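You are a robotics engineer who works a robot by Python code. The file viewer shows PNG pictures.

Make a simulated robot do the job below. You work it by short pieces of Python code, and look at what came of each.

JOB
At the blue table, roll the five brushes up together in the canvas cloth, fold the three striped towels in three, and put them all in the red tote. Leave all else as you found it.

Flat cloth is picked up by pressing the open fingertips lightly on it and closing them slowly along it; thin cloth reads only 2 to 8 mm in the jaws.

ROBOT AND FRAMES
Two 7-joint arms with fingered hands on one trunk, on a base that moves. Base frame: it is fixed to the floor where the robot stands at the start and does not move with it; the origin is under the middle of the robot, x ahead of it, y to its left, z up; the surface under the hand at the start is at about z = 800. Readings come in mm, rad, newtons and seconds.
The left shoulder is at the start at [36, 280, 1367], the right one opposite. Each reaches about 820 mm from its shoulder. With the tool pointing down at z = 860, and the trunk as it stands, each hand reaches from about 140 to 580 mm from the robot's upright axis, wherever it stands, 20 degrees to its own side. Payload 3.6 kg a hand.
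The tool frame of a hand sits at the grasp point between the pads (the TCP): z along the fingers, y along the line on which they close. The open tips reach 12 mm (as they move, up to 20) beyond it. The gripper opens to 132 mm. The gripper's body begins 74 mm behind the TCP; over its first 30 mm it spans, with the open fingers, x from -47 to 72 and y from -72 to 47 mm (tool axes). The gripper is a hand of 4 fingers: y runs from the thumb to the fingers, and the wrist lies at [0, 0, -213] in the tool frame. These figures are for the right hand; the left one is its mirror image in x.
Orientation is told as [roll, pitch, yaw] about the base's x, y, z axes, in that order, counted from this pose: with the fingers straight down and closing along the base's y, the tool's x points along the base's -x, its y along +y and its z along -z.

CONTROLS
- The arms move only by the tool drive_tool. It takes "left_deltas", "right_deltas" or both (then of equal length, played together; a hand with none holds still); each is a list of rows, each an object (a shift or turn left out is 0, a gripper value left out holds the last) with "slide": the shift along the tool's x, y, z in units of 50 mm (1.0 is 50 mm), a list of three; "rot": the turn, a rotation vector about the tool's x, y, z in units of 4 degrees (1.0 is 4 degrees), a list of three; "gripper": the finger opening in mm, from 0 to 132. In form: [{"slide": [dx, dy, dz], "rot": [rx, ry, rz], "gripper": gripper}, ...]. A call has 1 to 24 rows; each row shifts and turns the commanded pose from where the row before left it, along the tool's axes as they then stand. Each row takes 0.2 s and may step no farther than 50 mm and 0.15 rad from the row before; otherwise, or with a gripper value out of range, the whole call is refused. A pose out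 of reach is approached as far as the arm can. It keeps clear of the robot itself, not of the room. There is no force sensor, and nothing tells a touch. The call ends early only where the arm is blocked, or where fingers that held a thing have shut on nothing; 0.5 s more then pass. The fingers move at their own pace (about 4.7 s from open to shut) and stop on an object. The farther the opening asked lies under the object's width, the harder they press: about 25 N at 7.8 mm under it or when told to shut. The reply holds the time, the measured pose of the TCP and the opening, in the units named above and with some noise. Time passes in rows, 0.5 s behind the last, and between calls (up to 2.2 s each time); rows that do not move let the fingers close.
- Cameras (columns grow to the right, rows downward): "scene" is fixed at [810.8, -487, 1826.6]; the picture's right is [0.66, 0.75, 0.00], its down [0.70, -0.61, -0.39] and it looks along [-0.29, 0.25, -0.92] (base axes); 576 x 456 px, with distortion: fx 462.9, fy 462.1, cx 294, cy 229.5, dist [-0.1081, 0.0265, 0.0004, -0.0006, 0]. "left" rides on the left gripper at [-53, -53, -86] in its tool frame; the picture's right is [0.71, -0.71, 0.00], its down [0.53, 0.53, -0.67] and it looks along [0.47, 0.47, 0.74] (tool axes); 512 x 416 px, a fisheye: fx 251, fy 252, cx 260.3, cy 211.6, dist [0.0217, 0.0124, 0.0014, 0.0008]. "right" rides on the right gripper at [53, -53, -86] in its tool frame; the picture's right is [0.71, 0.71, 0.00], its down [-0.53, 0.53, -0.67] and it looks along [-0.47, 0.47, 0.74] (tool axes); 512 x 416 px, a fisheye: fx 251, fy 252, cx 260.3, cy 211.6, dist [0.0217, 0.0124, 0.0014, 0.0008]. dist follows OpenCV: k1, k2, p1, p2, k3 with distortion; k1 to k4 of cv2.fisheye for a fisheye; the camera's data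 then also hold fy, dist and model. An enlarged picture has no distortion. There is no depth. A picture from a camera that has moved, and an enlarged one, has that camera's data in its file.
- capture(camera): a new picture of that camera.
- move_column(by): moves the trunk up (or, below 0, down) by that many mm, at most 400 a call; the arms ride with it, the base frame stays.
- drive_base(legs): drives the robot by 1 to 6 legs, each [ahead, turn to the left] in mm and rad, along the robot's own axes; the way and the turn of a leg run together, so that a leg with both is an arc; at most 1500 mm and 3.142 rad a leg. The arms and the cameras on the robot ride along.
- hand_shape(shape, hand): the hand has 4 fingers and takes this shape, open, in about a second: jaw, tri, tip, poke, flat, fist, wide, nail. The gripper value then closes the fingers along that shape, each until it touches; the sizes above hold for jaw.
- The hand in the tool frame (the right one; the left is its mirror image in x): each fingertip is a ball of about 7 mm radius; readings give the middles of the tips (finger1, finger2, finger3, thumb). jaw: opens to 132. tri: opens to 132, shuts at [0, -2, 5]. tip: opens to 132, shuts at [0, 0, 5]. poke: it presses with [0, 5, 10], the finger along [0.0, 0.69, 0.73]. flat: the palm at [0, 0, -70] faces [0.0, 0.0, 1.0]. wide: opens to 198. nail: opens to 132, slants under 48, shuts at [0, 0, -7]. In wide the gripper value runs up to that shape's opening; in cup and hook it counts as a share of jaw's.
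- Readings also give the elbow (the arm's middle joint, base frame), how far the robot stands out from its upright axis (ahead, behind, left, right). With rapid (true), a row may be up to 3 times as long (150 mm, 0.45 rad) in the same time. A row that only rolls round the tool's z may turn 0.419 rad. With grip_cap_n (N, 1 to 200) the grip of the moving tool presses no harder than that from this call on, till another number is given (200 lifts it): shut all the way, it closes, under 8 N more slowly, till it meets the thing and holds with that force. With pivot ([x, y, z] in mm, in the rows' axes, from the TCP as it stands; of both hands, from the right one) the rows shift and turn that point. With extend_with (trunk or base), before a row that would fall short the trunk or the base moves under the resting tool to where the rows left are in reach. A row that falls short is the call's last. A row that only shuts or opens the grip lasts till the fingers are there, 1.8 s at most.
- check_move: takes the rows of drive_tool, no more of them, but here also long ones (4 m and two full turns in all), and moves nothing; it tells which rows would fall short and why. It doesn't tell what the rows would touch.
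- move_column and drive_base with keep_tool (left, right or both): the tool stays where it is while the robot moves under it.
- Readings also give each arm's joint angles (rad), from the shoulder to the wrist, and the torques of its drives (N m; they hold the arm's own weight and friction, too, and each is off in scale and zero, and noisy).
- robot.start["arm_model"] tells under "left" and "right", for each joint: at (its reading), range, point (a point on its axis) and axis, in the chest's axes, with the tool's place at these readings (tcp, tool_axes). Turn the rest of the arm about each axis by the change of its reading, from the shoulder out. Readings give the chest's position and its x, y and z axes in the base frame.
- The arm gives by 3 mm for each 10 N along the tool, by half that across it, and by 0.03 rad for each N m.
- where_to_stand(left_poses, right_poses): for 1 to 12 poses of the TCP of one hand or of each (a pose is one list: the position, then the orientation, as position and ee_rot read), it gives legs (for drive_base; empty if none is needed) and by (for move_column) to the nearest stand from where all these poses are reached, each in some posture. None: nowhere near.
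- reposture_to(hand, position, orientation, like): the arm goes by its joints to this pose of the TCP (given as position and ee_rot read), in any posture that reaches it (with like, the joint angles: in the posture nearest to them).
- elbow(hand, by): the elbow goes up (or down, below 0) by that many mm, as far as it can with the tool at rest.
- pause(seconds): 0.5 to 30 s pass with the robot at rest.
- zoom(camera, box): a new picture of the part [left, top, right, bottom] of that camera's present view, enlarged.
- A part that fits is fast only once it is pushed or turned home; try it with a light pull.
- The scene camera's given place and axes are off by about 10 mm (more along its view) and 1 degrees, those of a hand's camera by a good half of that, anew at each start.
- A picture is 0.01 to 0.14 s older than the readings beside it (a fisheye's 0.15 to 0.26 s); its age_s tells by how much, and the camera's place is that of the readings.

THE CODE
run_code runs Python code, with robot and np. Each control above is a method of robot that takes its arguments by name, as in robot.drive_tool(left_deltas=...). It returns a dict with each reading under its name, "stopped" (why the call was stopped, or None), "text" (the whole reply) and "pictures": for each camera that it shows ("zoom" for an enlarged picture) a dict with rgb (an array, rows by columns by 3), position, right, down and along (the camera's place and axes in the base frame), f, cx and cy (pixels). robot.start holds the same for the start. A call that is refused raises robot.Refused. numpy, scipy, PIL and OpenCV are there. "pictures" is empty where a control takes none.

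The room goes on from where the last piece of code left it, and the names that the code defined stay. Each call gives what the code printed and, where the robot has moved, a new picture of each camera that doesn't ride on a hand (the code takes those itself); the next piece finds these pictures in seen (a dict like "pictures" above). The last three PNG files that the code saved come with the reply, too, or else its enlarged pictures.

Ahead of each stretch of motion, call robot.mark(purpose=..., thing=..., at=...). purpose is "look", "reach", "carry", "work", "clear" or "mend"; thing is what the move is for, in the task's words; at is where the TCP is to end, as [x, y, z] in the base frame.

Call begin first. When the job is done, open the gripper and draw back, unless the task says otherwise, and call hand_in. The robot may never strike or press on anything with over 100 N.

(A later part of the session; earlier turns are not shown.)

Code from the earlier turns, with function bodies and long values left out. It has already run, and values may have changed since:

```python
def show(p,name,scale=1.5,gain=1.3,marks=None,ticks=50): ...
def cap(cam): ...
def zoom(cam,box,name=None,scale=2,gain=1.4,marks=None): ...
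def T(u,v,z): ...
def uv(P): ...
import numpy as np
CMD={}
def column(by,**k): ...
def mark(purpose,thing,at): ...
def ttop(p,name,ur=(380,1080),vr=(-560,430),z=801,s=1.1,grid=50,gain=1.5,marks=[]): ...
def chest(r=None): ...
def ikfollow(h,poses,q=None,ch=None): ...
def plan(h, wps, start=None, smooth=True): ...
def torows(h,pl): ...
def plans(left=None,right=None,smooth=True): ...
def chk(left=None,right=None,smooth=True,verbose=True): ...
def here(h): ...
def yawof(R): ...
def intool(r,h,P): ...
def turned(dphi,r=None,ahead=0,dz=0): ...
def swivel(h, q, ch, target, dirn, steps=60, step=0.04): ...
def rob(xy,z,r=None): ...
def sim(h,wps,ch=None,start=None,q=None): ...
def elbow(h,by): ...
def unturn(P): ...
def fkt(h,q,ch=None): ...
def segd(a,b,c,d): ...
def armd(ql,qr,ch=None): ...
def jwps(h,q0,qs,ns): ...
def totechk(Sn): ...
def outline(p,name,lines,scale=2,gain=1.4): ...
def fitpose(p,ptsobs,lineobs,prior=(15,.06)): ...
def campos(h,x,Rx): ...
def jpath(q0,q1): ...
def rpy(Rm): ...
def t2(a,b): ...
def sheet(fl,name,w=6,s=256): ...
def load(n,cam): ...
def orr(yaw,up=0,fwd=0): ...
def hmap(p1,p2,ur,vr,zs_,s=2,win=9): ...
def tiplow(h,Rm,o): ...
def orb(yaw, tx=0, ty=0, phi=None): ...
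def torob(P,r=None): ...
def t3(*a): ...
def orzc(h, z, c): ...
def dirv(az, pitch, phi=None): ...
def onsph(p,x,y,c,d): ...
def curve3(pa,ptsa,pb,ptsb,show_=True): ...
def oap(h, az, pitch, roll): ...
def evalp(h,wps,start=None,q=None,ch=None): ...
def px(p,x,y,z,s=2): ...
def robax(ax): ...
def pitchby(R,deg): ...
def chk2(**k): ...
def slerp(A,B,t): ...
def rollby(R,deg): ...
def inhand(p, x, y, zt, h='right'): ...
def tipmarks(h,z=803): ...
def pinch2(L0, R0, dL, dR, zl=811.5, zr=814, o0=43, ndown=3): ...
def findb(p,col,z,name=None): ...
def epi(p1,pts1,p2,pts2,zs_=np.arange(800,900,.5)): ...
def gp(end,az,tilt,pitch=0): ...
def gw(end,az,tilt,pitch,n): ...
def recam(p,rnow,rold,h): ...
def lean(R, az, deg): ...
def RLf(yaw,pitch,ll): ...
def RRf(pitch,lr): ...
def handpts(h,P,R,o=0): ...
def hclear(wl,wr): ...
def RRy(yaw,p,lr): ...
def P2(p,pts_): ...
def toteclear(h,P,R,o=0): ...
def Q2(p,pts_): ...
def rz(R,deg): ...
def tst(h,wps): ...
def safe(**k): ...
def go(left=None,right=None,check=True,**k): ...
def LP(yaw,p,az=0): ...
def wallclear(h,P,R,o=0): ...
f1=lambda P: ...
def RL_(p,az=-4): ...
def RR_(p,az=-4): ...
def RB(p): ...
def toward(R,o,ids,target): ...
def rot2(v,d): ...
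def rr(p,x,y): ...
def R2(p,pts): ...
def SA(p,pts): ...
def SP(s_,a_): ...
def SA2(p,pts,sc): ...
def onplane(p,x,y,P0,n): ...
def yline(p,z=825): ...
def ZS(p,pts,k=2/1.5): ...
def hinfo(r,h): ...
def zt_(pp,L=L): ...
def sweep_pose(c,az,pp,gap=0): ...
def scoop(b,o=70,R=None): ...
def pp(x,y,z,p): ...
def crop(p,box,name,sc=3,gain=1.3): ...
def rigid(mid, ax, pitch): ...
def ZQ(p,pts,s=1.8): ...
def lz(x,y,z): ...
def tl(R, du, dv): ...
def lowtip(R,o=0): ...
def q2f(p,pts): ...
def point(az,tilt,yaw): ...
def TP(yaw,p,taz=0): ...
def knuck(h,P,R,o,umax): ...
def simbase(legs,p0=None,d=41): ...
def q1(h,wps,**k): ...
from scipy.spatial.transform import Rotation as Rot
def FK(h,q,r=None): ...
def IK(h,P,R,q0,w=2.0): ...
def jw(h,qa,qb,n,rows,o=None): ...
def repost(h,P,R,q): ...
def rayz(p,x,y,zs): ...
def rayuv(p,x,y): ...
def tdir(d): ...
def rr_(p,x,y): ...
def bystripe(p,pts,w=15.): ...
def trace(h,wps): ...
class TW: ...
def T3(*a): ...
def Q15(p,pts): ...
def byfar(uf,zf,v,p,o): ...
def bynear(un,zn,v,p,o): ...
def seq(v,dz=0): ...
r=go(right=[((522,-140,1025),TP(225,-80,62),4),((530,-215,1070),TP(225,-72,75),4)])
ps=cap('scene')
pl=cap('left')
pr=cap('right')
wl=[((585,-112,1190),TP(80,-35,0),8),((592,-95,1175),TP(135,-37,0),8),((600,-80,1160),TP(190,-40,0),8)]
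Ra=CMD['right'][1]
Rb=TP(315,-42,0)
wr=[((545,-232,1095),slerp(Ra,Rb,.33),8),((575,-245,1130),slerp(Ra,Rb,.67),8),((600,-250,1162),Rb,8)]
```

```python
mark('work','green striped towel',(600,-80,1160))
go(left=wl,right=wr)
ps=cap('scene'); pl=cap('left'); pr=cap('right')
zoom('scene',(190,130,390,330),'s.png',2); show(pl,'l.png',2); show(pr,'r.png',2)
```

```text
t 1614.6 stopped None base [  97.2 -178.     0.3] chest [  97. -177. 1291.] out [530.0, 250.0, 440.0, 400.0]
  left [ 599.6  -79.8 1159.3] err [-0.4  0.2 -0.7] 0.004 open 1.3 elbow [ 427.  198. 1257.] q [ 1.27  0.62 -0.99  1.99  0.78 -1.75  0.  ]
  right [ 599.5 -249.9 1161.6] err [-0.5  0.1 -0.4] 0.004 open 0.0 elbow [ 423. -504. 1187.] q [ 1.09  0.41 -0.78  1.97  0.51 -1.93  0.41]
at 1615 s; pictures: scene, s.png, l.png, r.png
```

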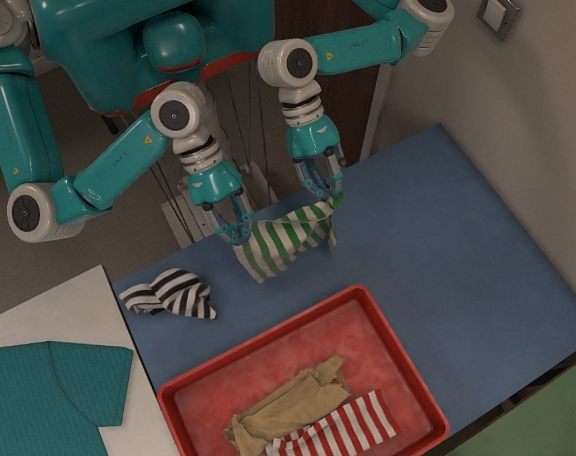

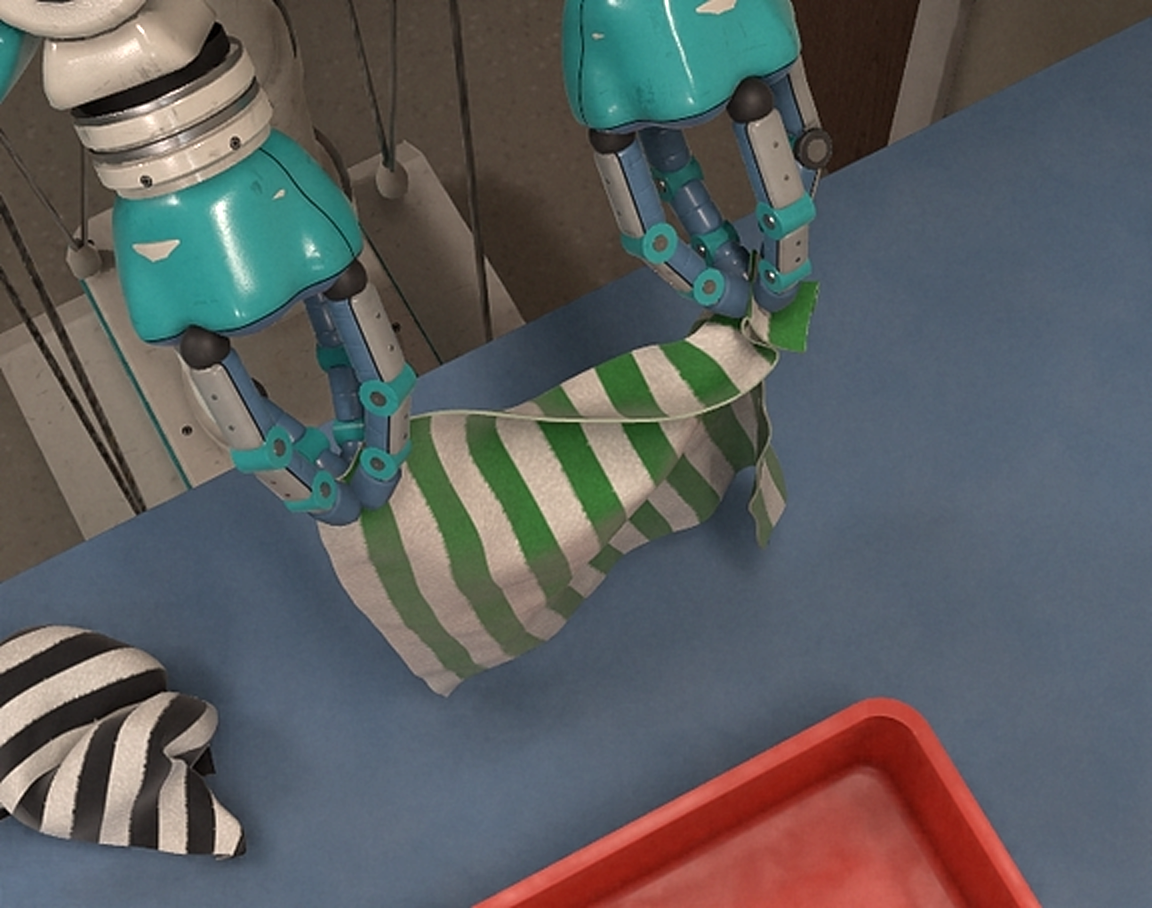

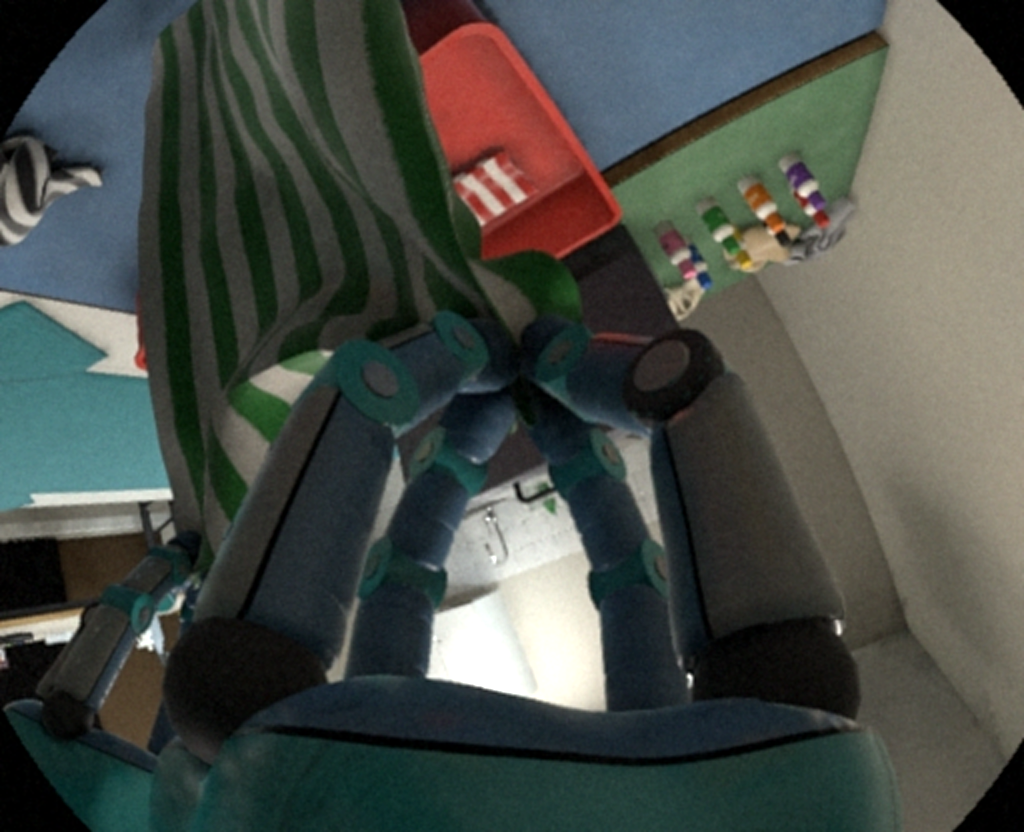

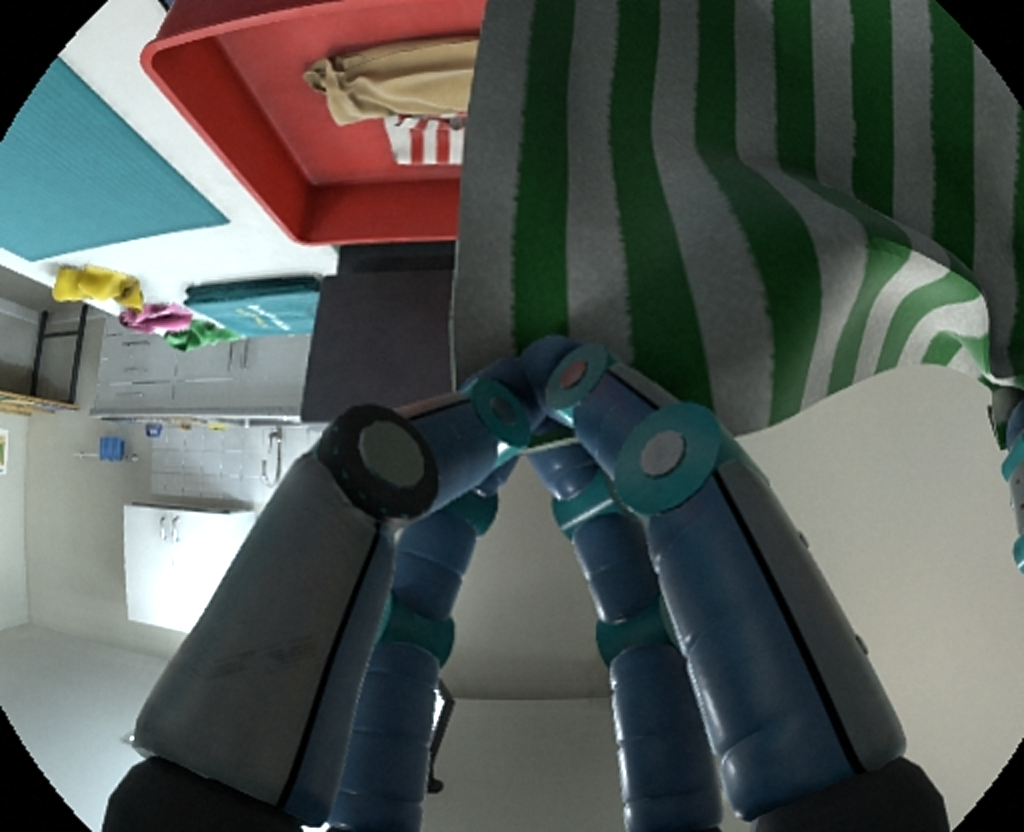

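```python
zoom('scene',(285,165,365,245),'s.png',2); zoom('right',(330,60,512,242),'r.png',2,gain=1.8); zoom('left',(130,40,330,240),'l.png',2,gain=2.0)
```

```text
at 1619 s; pictures: s.png, r.png, l.png
```

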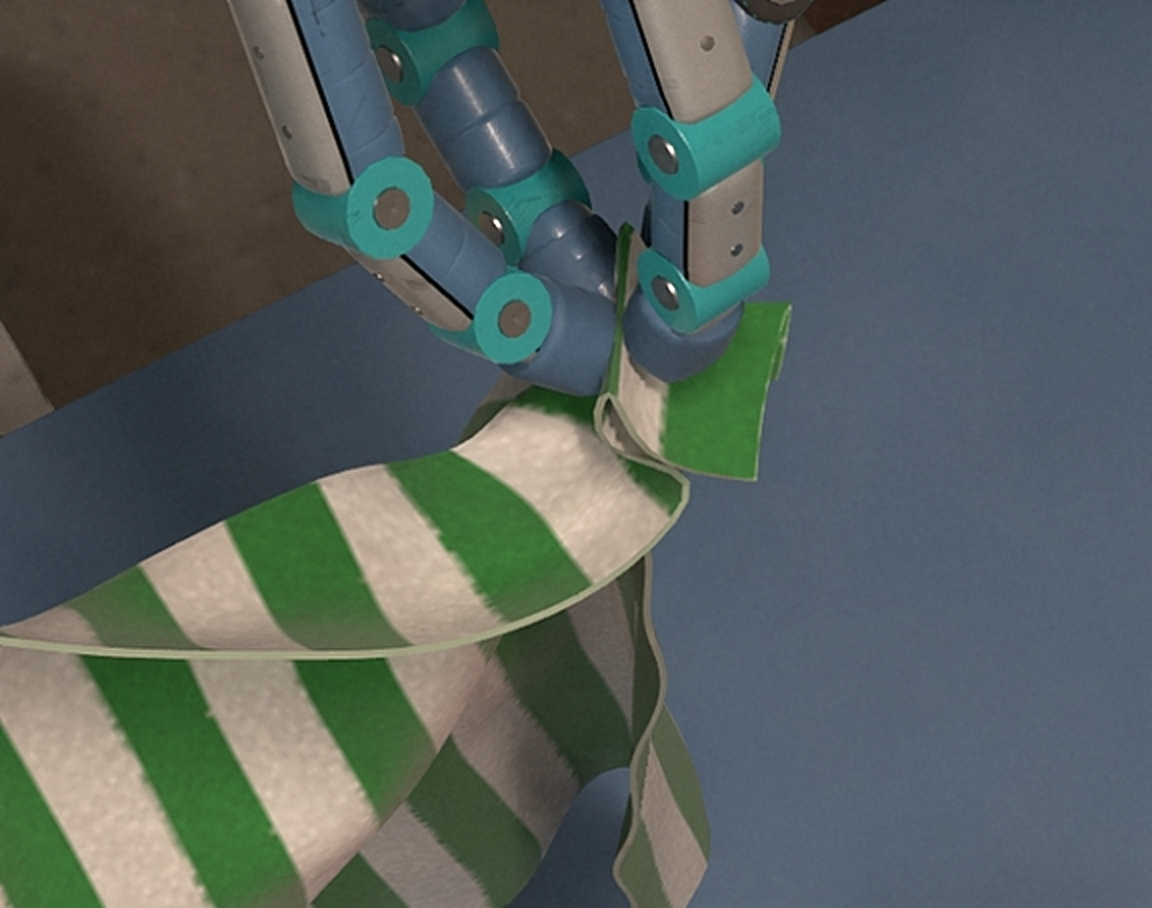

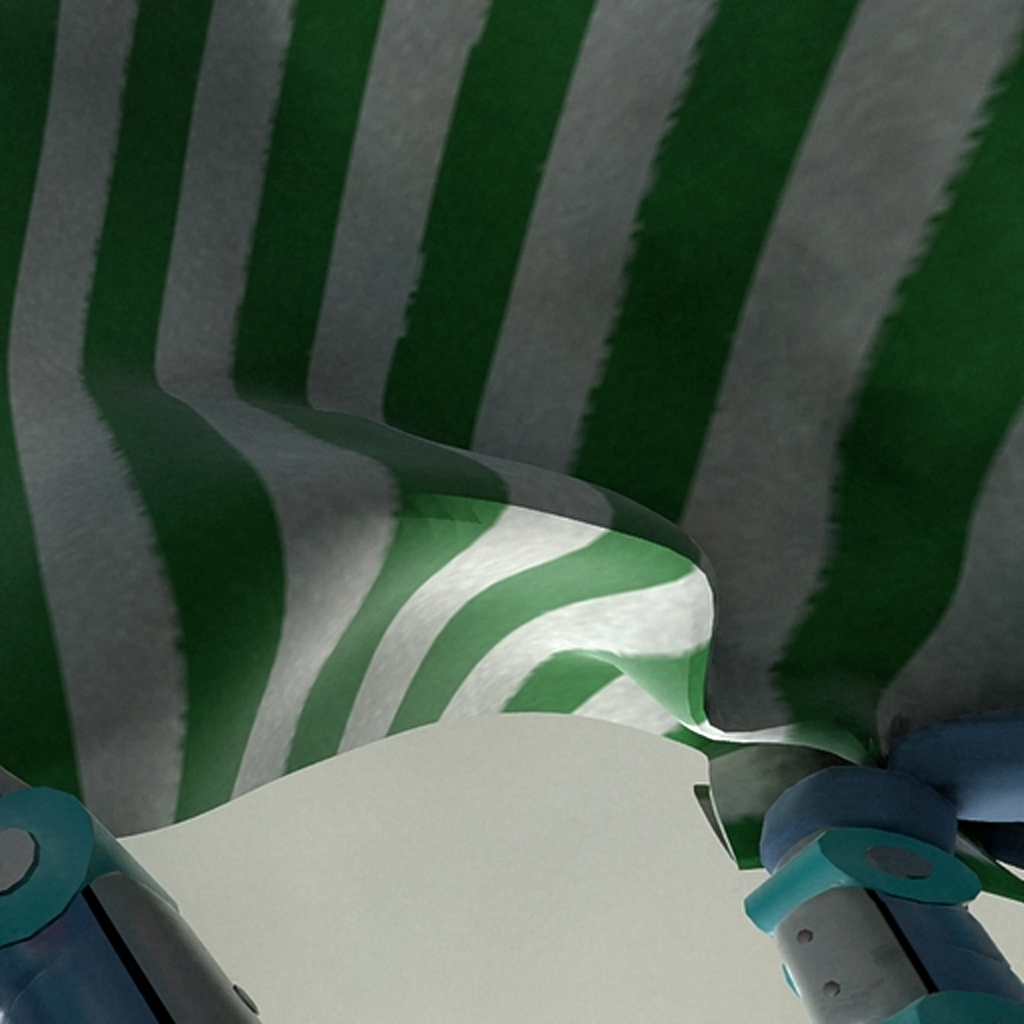

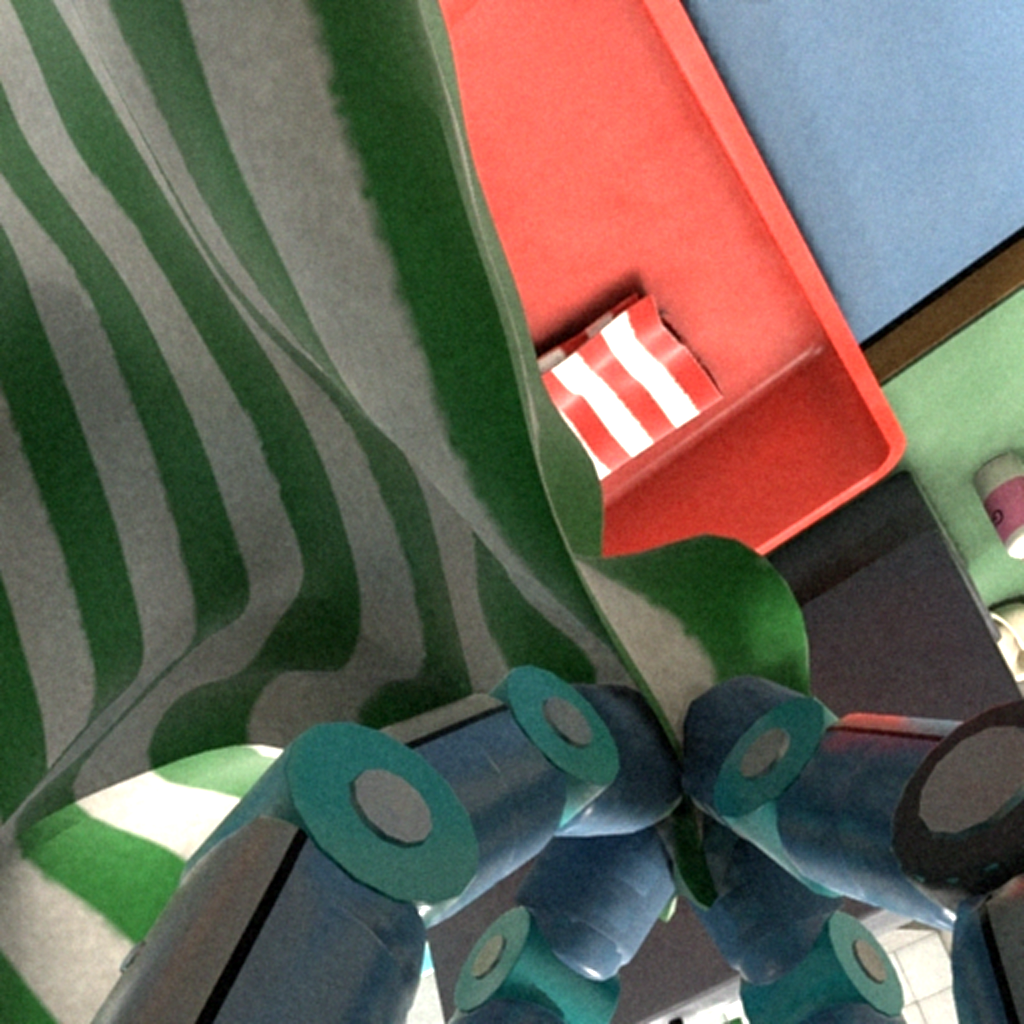

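```python
wl=[((600,-72,1148),TP(190,-40,0),4)]
wr=[((600,-258,1155),TP(315,-42,0),4)]
go(left=wl,right=wr)
ps=cap('scene'); pl=cap('left'); pr=cap('right')
pz=zoom('scene',(215,170,365,300),'s.png',2); show(pl,'l.png',2,gain=1.8); show(pr,'r.png',2,gain=1.8)
```

```text
t 1622.6 stopped None base [  97.2 -178.     0.1] chest [  97. -177. 1293.] out [530.0, 250.0, 440.0, 410.0]
  left [ 600.1  -72.  1147.6] err [ 0.1 -0.  -0.4] 0.004 open 1.3 elbow [ 423.  207. 1251.] q [ 1.24  0.65 -1.    2.    0.75 -1.73  0.  ]
  right [ 599.6 -257.6 1154.5] err [-0.4  0.4 -0.5] 0.002 open 0.0 elbow [ 422. -519. 1195.] q [ 1.1   0.46 -0.82  1.99  0.54 -1.89  0.45]
at 1623 s; pictures: scene, s.png, l.png, r.png
```

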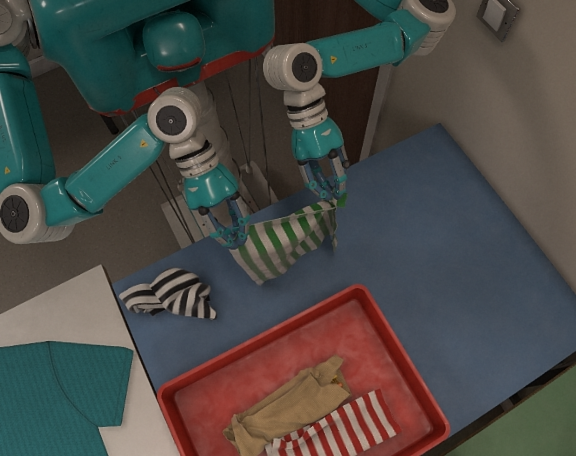

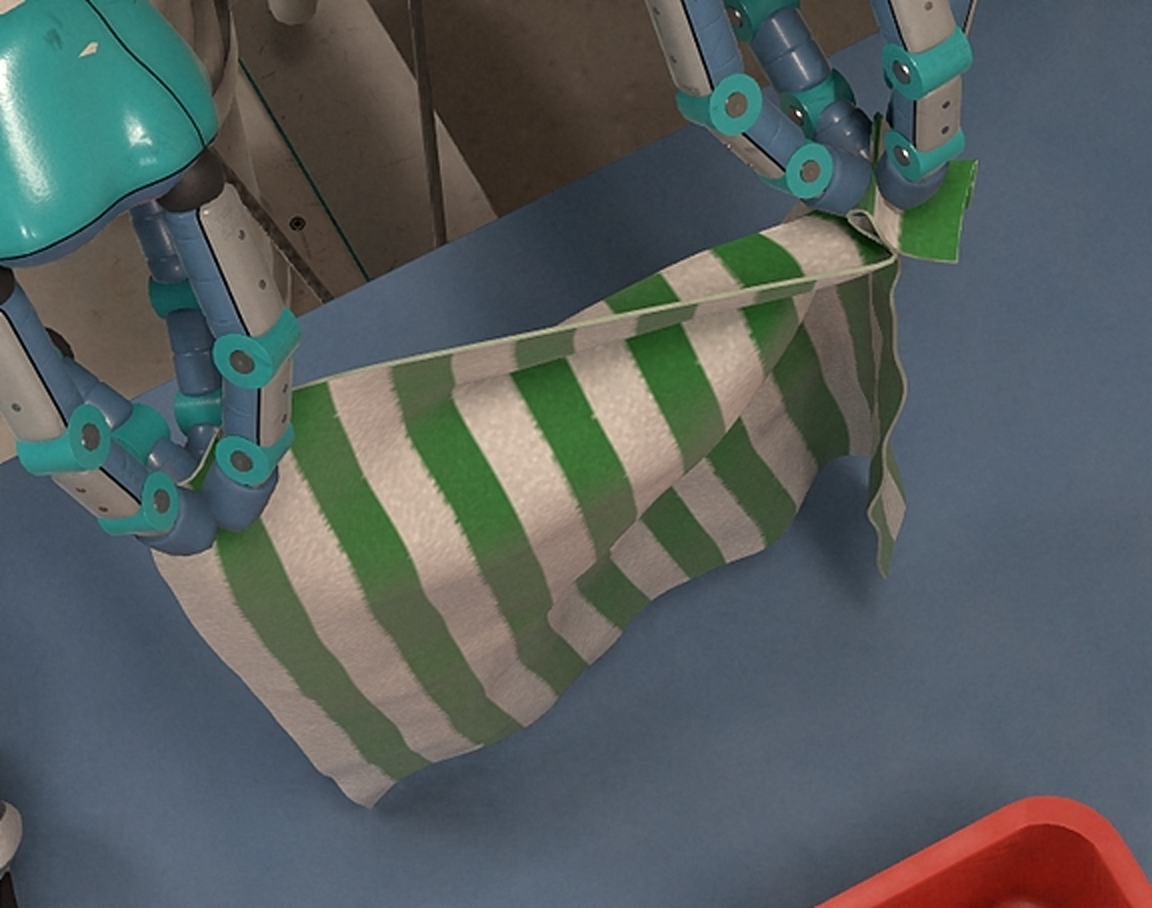

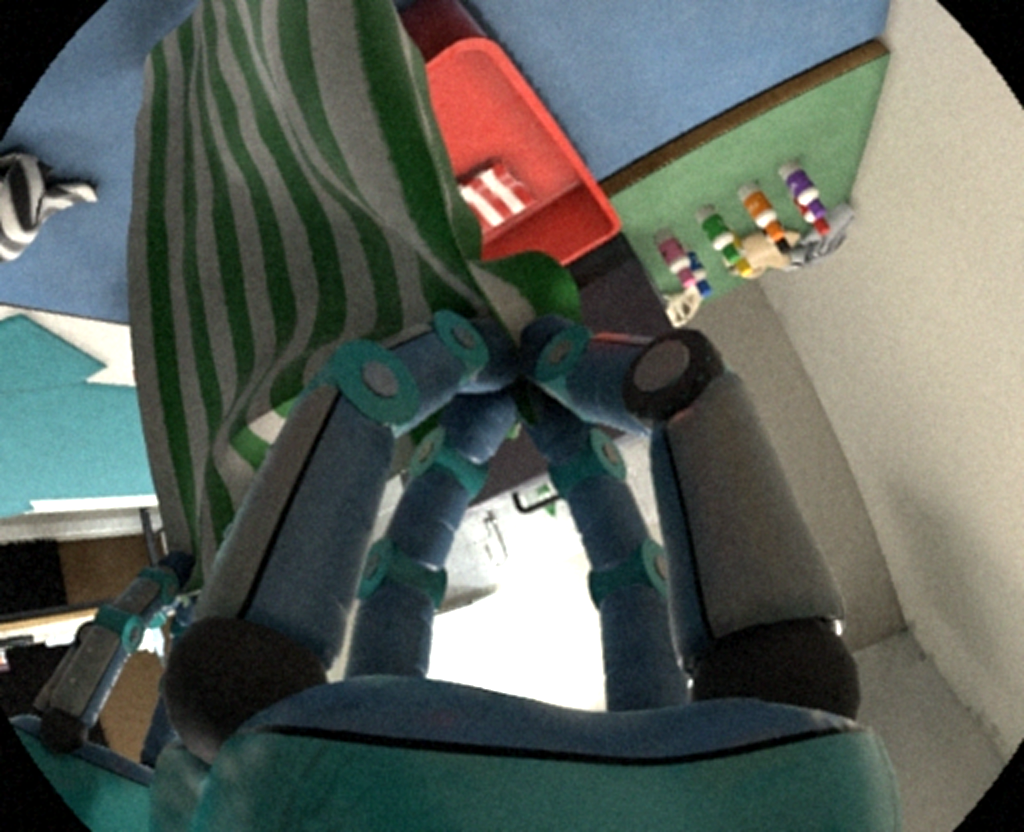

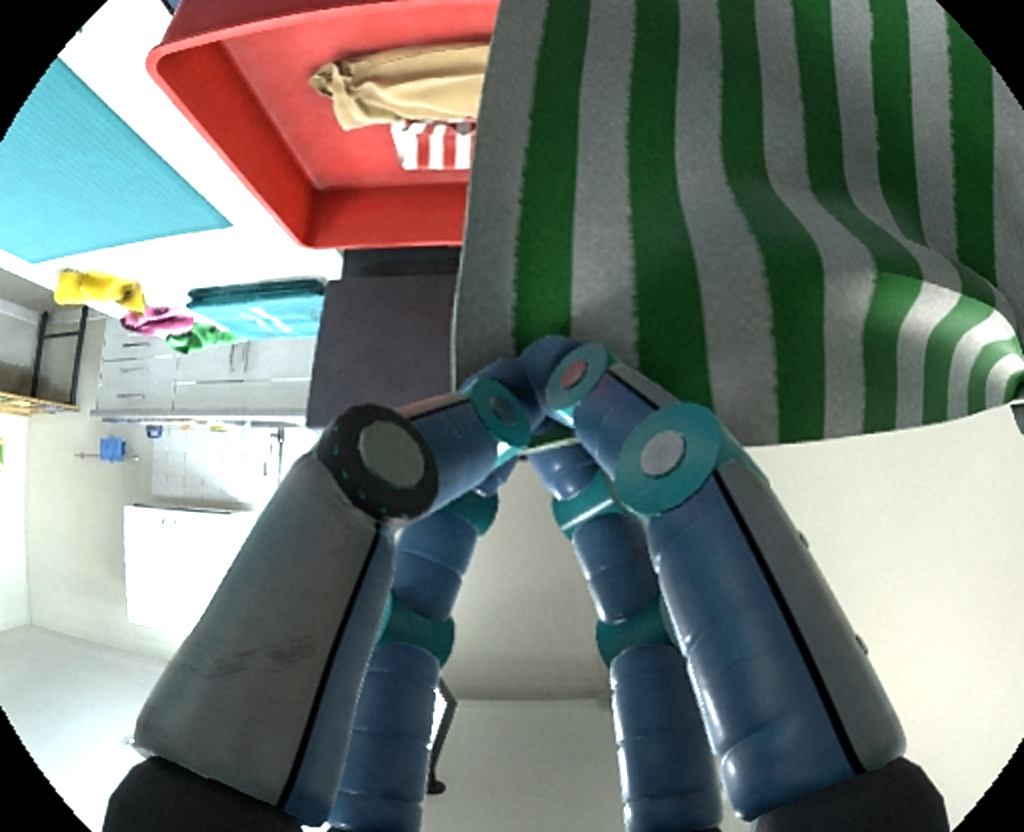

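```python
wl=[((600,-78,1146),TP(225,-40,0),6)]
go(left=wl)
ps=cap('scene'); pl=cap('left'); pr=cap('right')
pz=zoom('scene',(215,170,365,300),'s.png',2); show(pl,'l.png',2,gain=1.8); show(pr,'r.png',2,gain=1.8)
```

```text
t 1627.3 stopped None base [  97.2 -178.     0.1] chest [  97. -177. 1293.] out [520.0, 250.0, 430.0, 410.0]
  left [ 599.4  -77.4 1145.9] err [-0.6  0.6 -0.1] 0.003 open 1.1 elbow [ 418.  190. 1210.] q [ 1.13  0.55 -0.87  2.    0.64 -1.82  0.5 ]
  right [ 599.6 -257.4 1154.8] err [-0.4  0.6 -0.2] 0.004 open 0.0 elbow [ 422. -519. 1195.] q [ 1.1   0.46 -0.82  1.99  0.54 -1.89  0.45]
at 1628 s; pictures: scene, s.png, l.png, r.png
```

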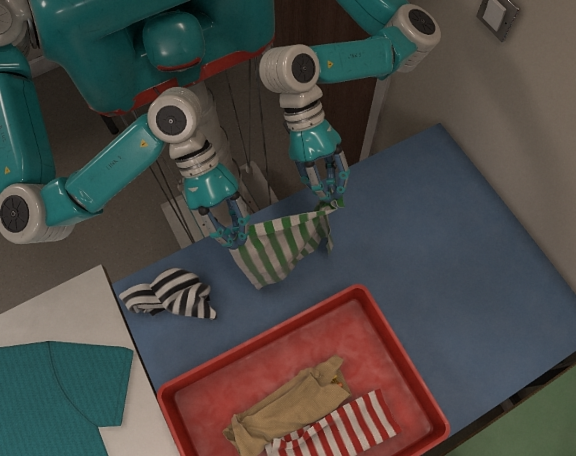

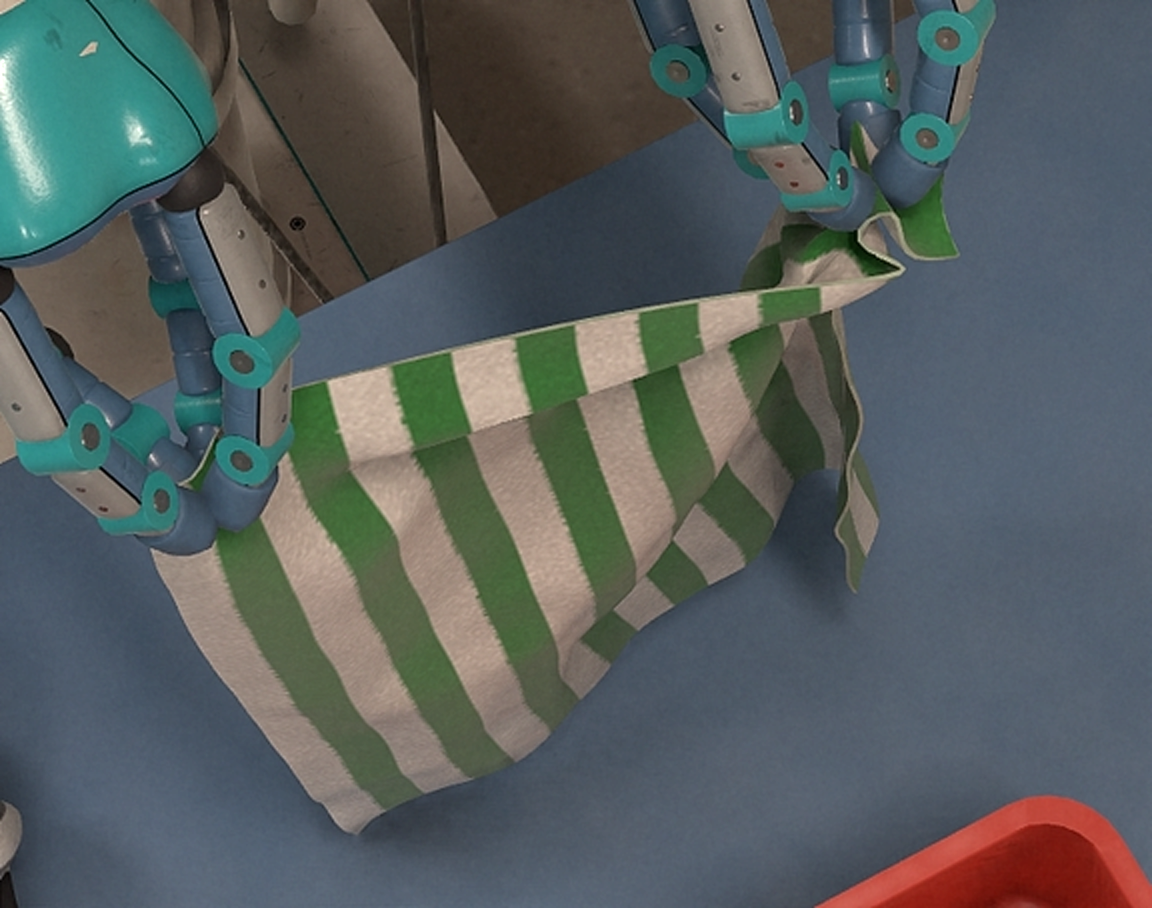

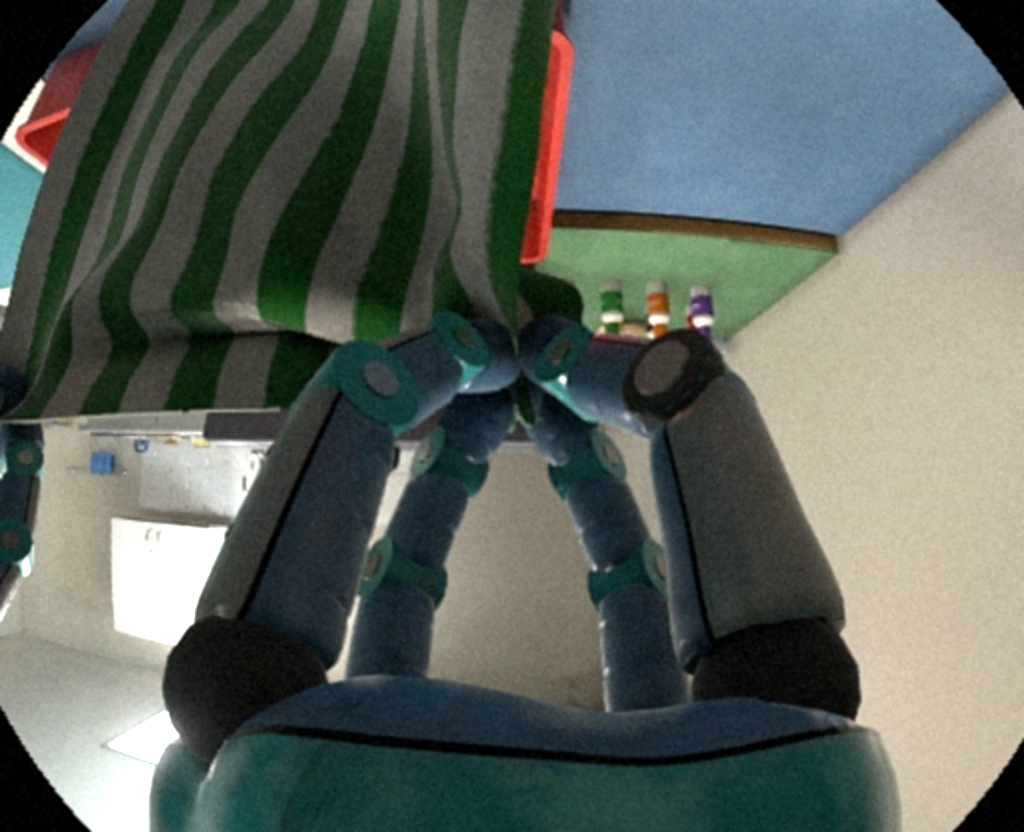

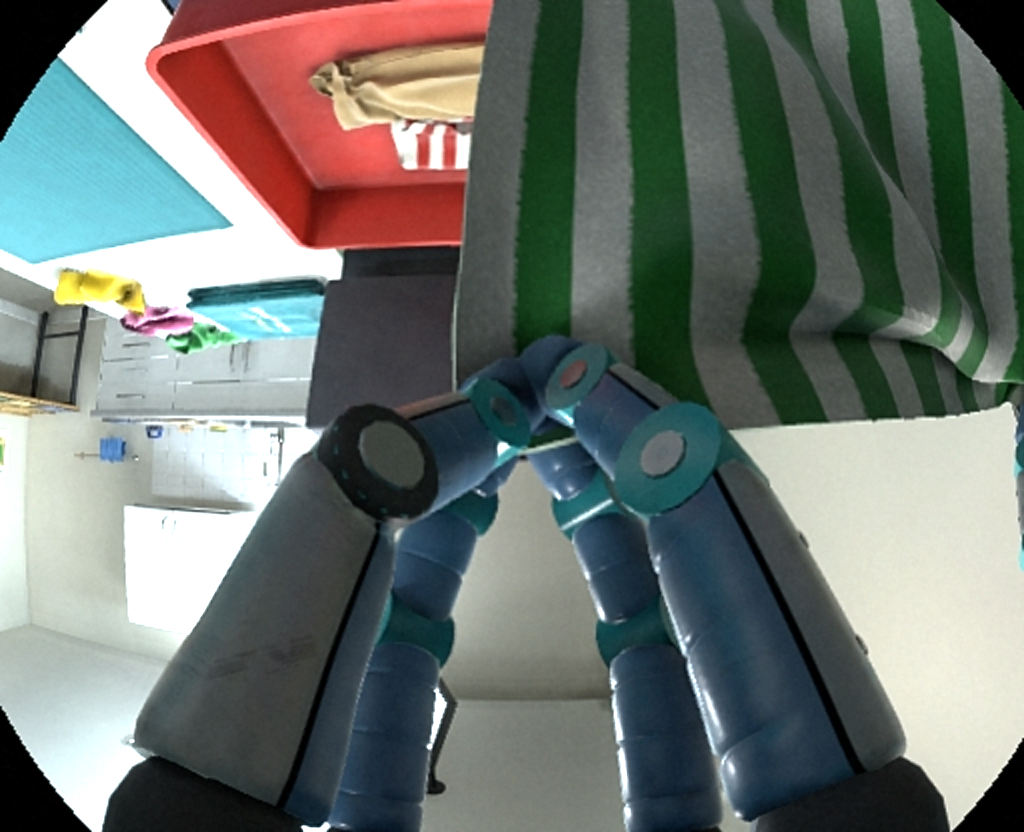

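```python
wl=[((592,-84,1205),TP(215,-36,0),5)]
wr=[((592,-250,1215),TP(315,-30,0),5)]
tst('left',wl);tst('right',wr)
m=robot.start['arm_model']['right']
print([j['range'] for j in m['joints']] if 'joints' in m else m.keys())
```

```text
left q [ 1.27  0.54 -0.8   1.94  0.84 -1.91  0.33] elbow vmax 188 zmin 1219 rob [ 337.  354. 1256.] err 0.0 ['every row is in reach']
right q [ 1.29  0.44 -0.71  1.82  0.87 -2.01  0.45] elbow vmax -496 zmin 1203 rob [ 345. -319. 1254.] err 0.1 ['every row is in reach']
dict_keys(['at', 'range', 'point', 'axis', 'slides', 'tcp', 'tool_axes'])
at 1631 s; pictures: scene
```

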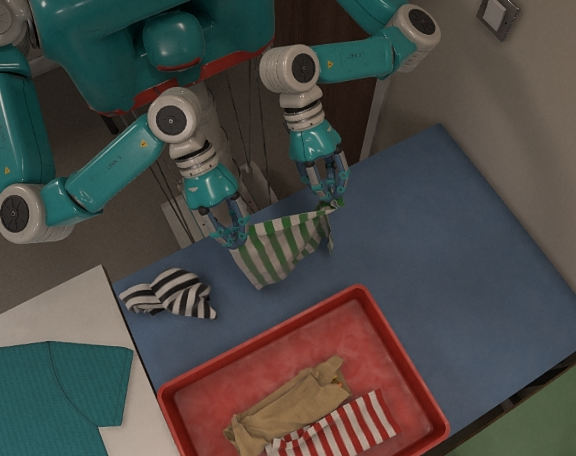

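```python
Rl0=TP(215,-40,0); Rl1=TP(315,-70,-75)
wl=[((588,-108,1135),Rl0,5),(None,None,1,36)]
wr=[((592,-250,1215),TP(315,-33,0),5),(None,None,1)]
mark('mend','green striped towel',(588,-108,1135))
go(left=wl,right=wr)
wl2=[((570,-70,1160),slerp(Rl0,Rl1,.3),4),((540,-10,1120),Rl1,8)]
trace('left',wl2); tst('left',wl2)
ps=cap('scene'); zoom('scene',(190,130,390,330),'s.png',2)
```

```text
t 1632.8 stopped None base [  97.2 -178.     0.1] chest [  97. -177. 1293.] out [520.0, 250.0, 400.0, 400.0]
  left [ 587.6 -107.6 1134.5] err [-0.4  0.4 -0.5] 0.003 open 37.3 elbow [ 426.  169. 1215.] q [ 1.17  0.49 -0.96  1.98  0.62 -1.82  0.42]
  right [ 592.  -249.8 1214.7] err [-0.   0.2 -0.3] 0.003 open 0.0 elbow [ 444. -517. 1287.] q [ 1.38  0.55 -0.86  1.87  0.96 -1.89  0.56]
left (570, -70, 1160) q [ 0.96  0.66 -0.63  2.11  0.91 -1.63  0.41] elb [ 388.  239. 1186.]
left (540, -10, 1120) q [ 0.34  0.63 -0.12  1.93  1.64 -1.2   0.01] elb [ 246.  279. 1067.]
vmax 288 err 0.0
left q [ 0.34  0.63 -0.12  1.93  1.64 -1.2   0.01] elbow vmax 288 zmin 1067 rob [ 150.  457. 1067.] err 0.0 ['every row is in reach']
at 1633 s; pictures: scene, s.png
```

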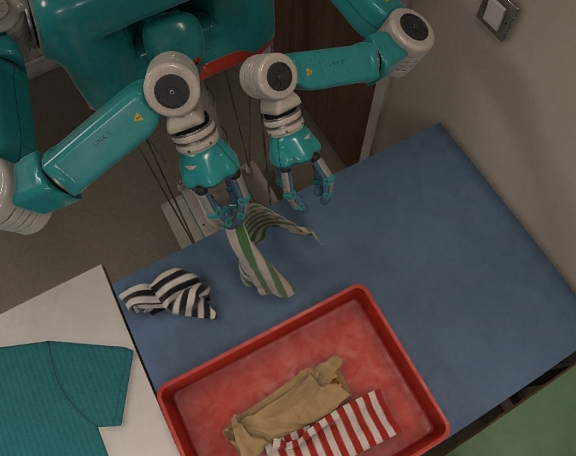

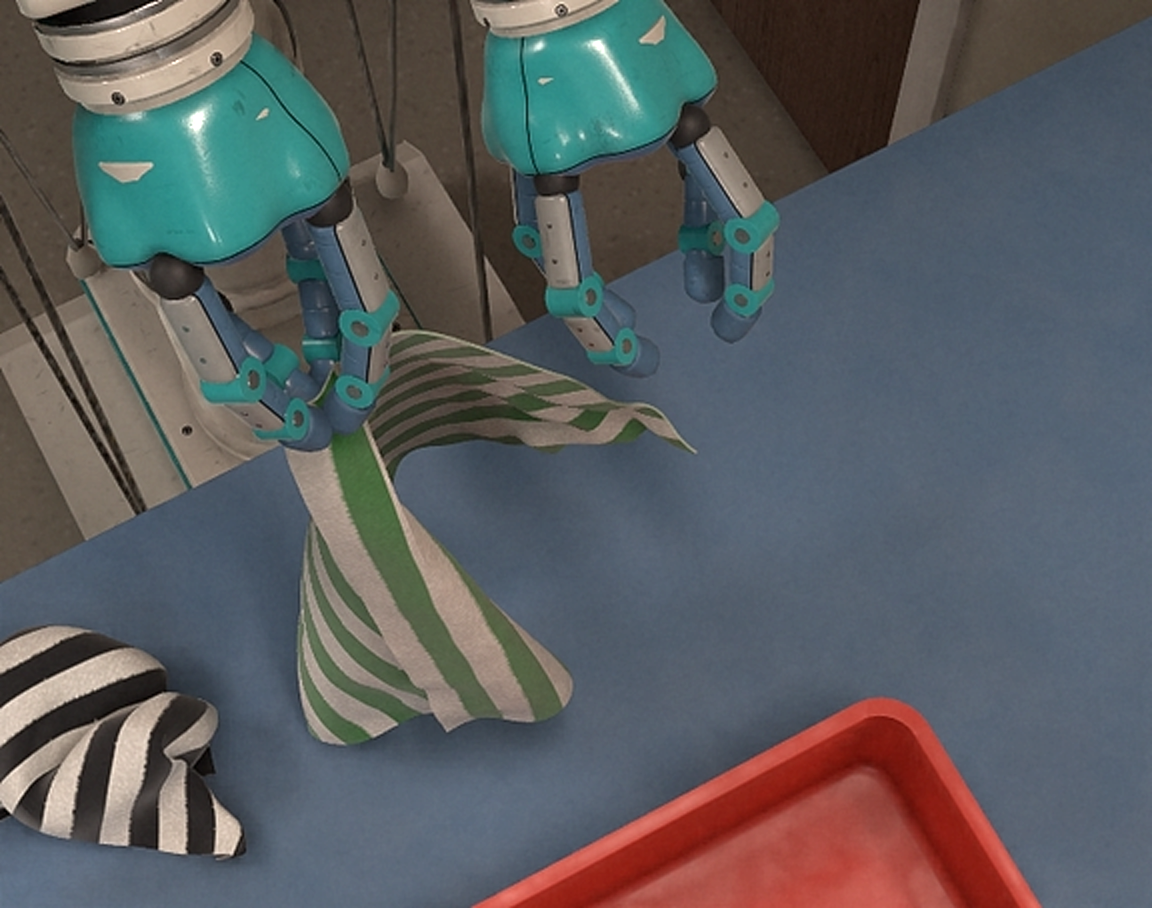

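```python
pl=cap('left'); pr=cap('right'); pz=zoom('scene',(245,185,335,265),'s.png',2)
show(pl,'l.png',2,gain=1.8); show(pr,'r.png',2,gain=1.8)
```

```text
at 1636 s; pictures: s.png, l.png, r.png
```

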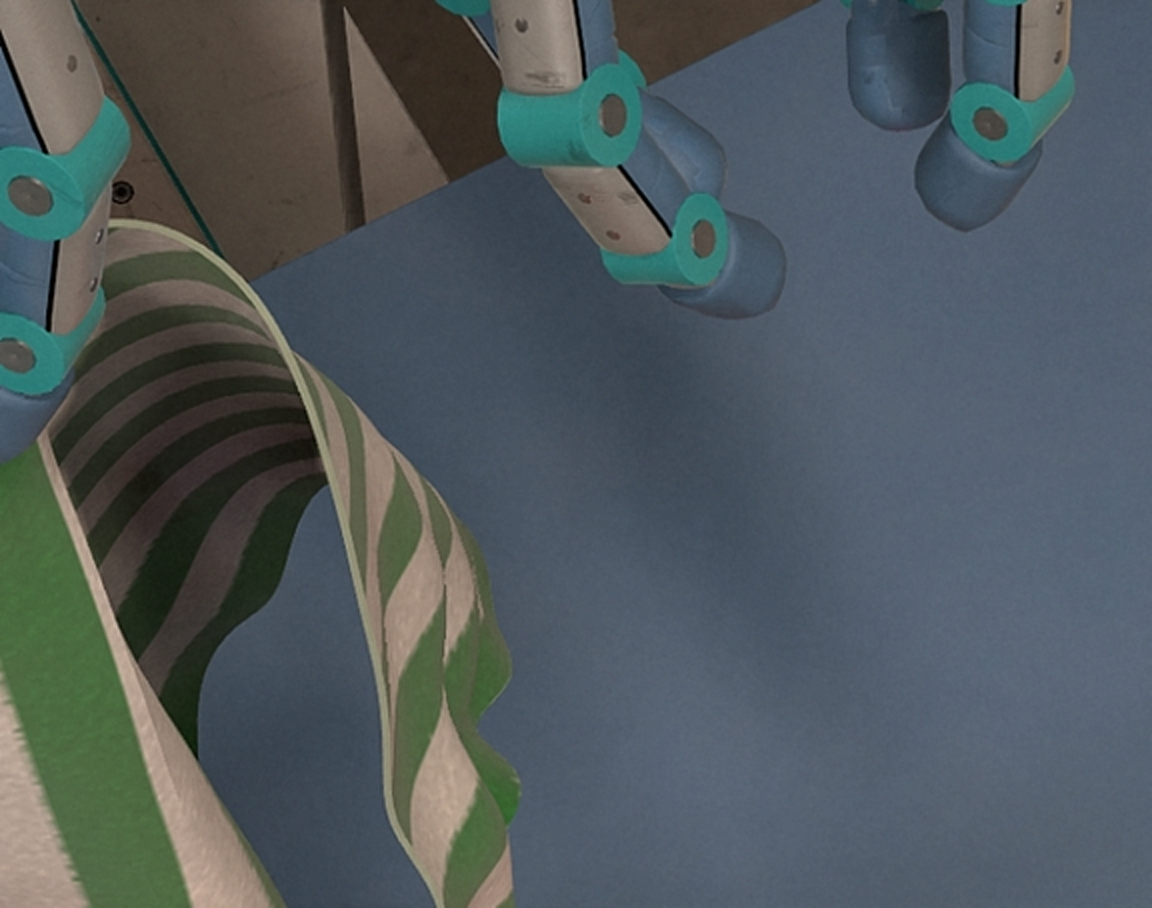

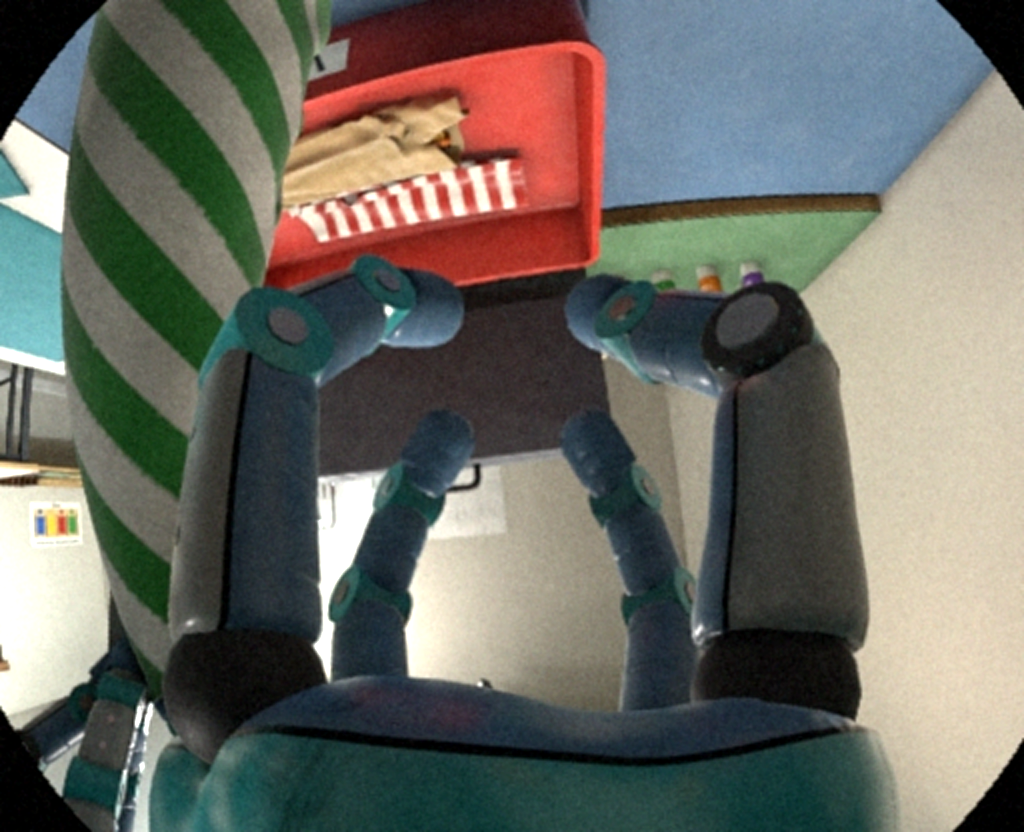

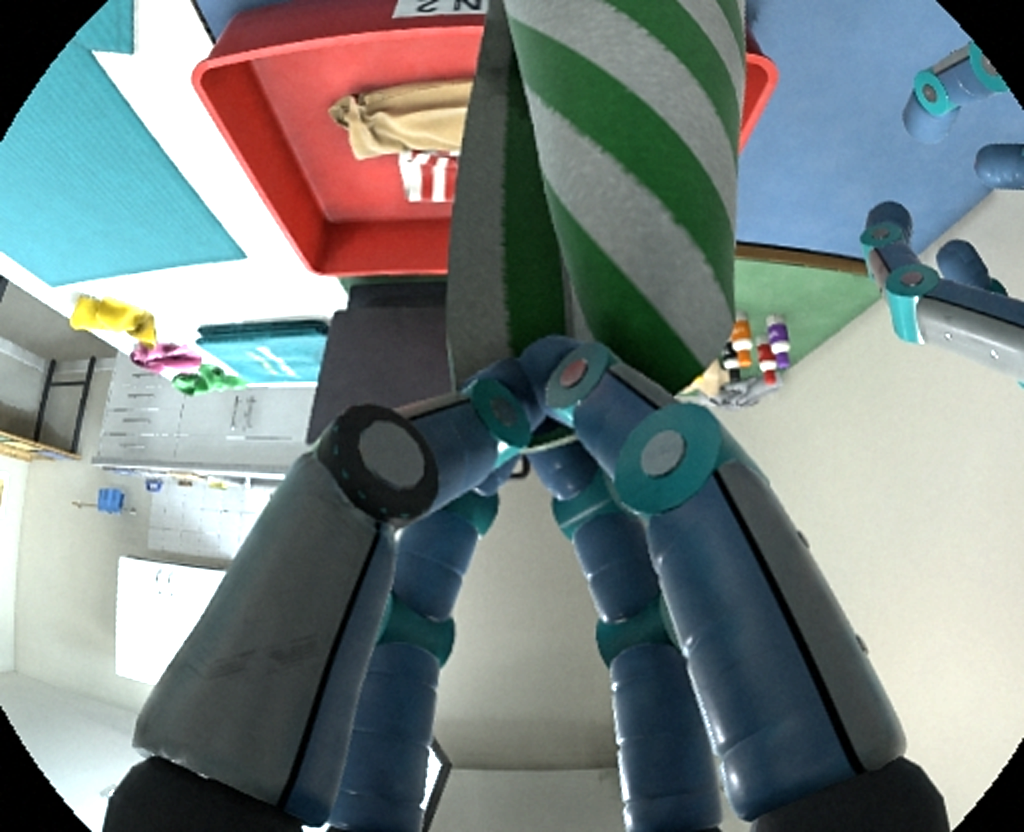

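```python
pz=zoom('scene',(225,185,335,305),'s.png',2)
pl=cap('left'); show(pl,'l.png',2,gain=1.8)
pz2=zoom('scene',(225,185,335,305),'s2.png',1)
```

```text
at 1640 s; pictures: s.png, l.png, s2.png
```

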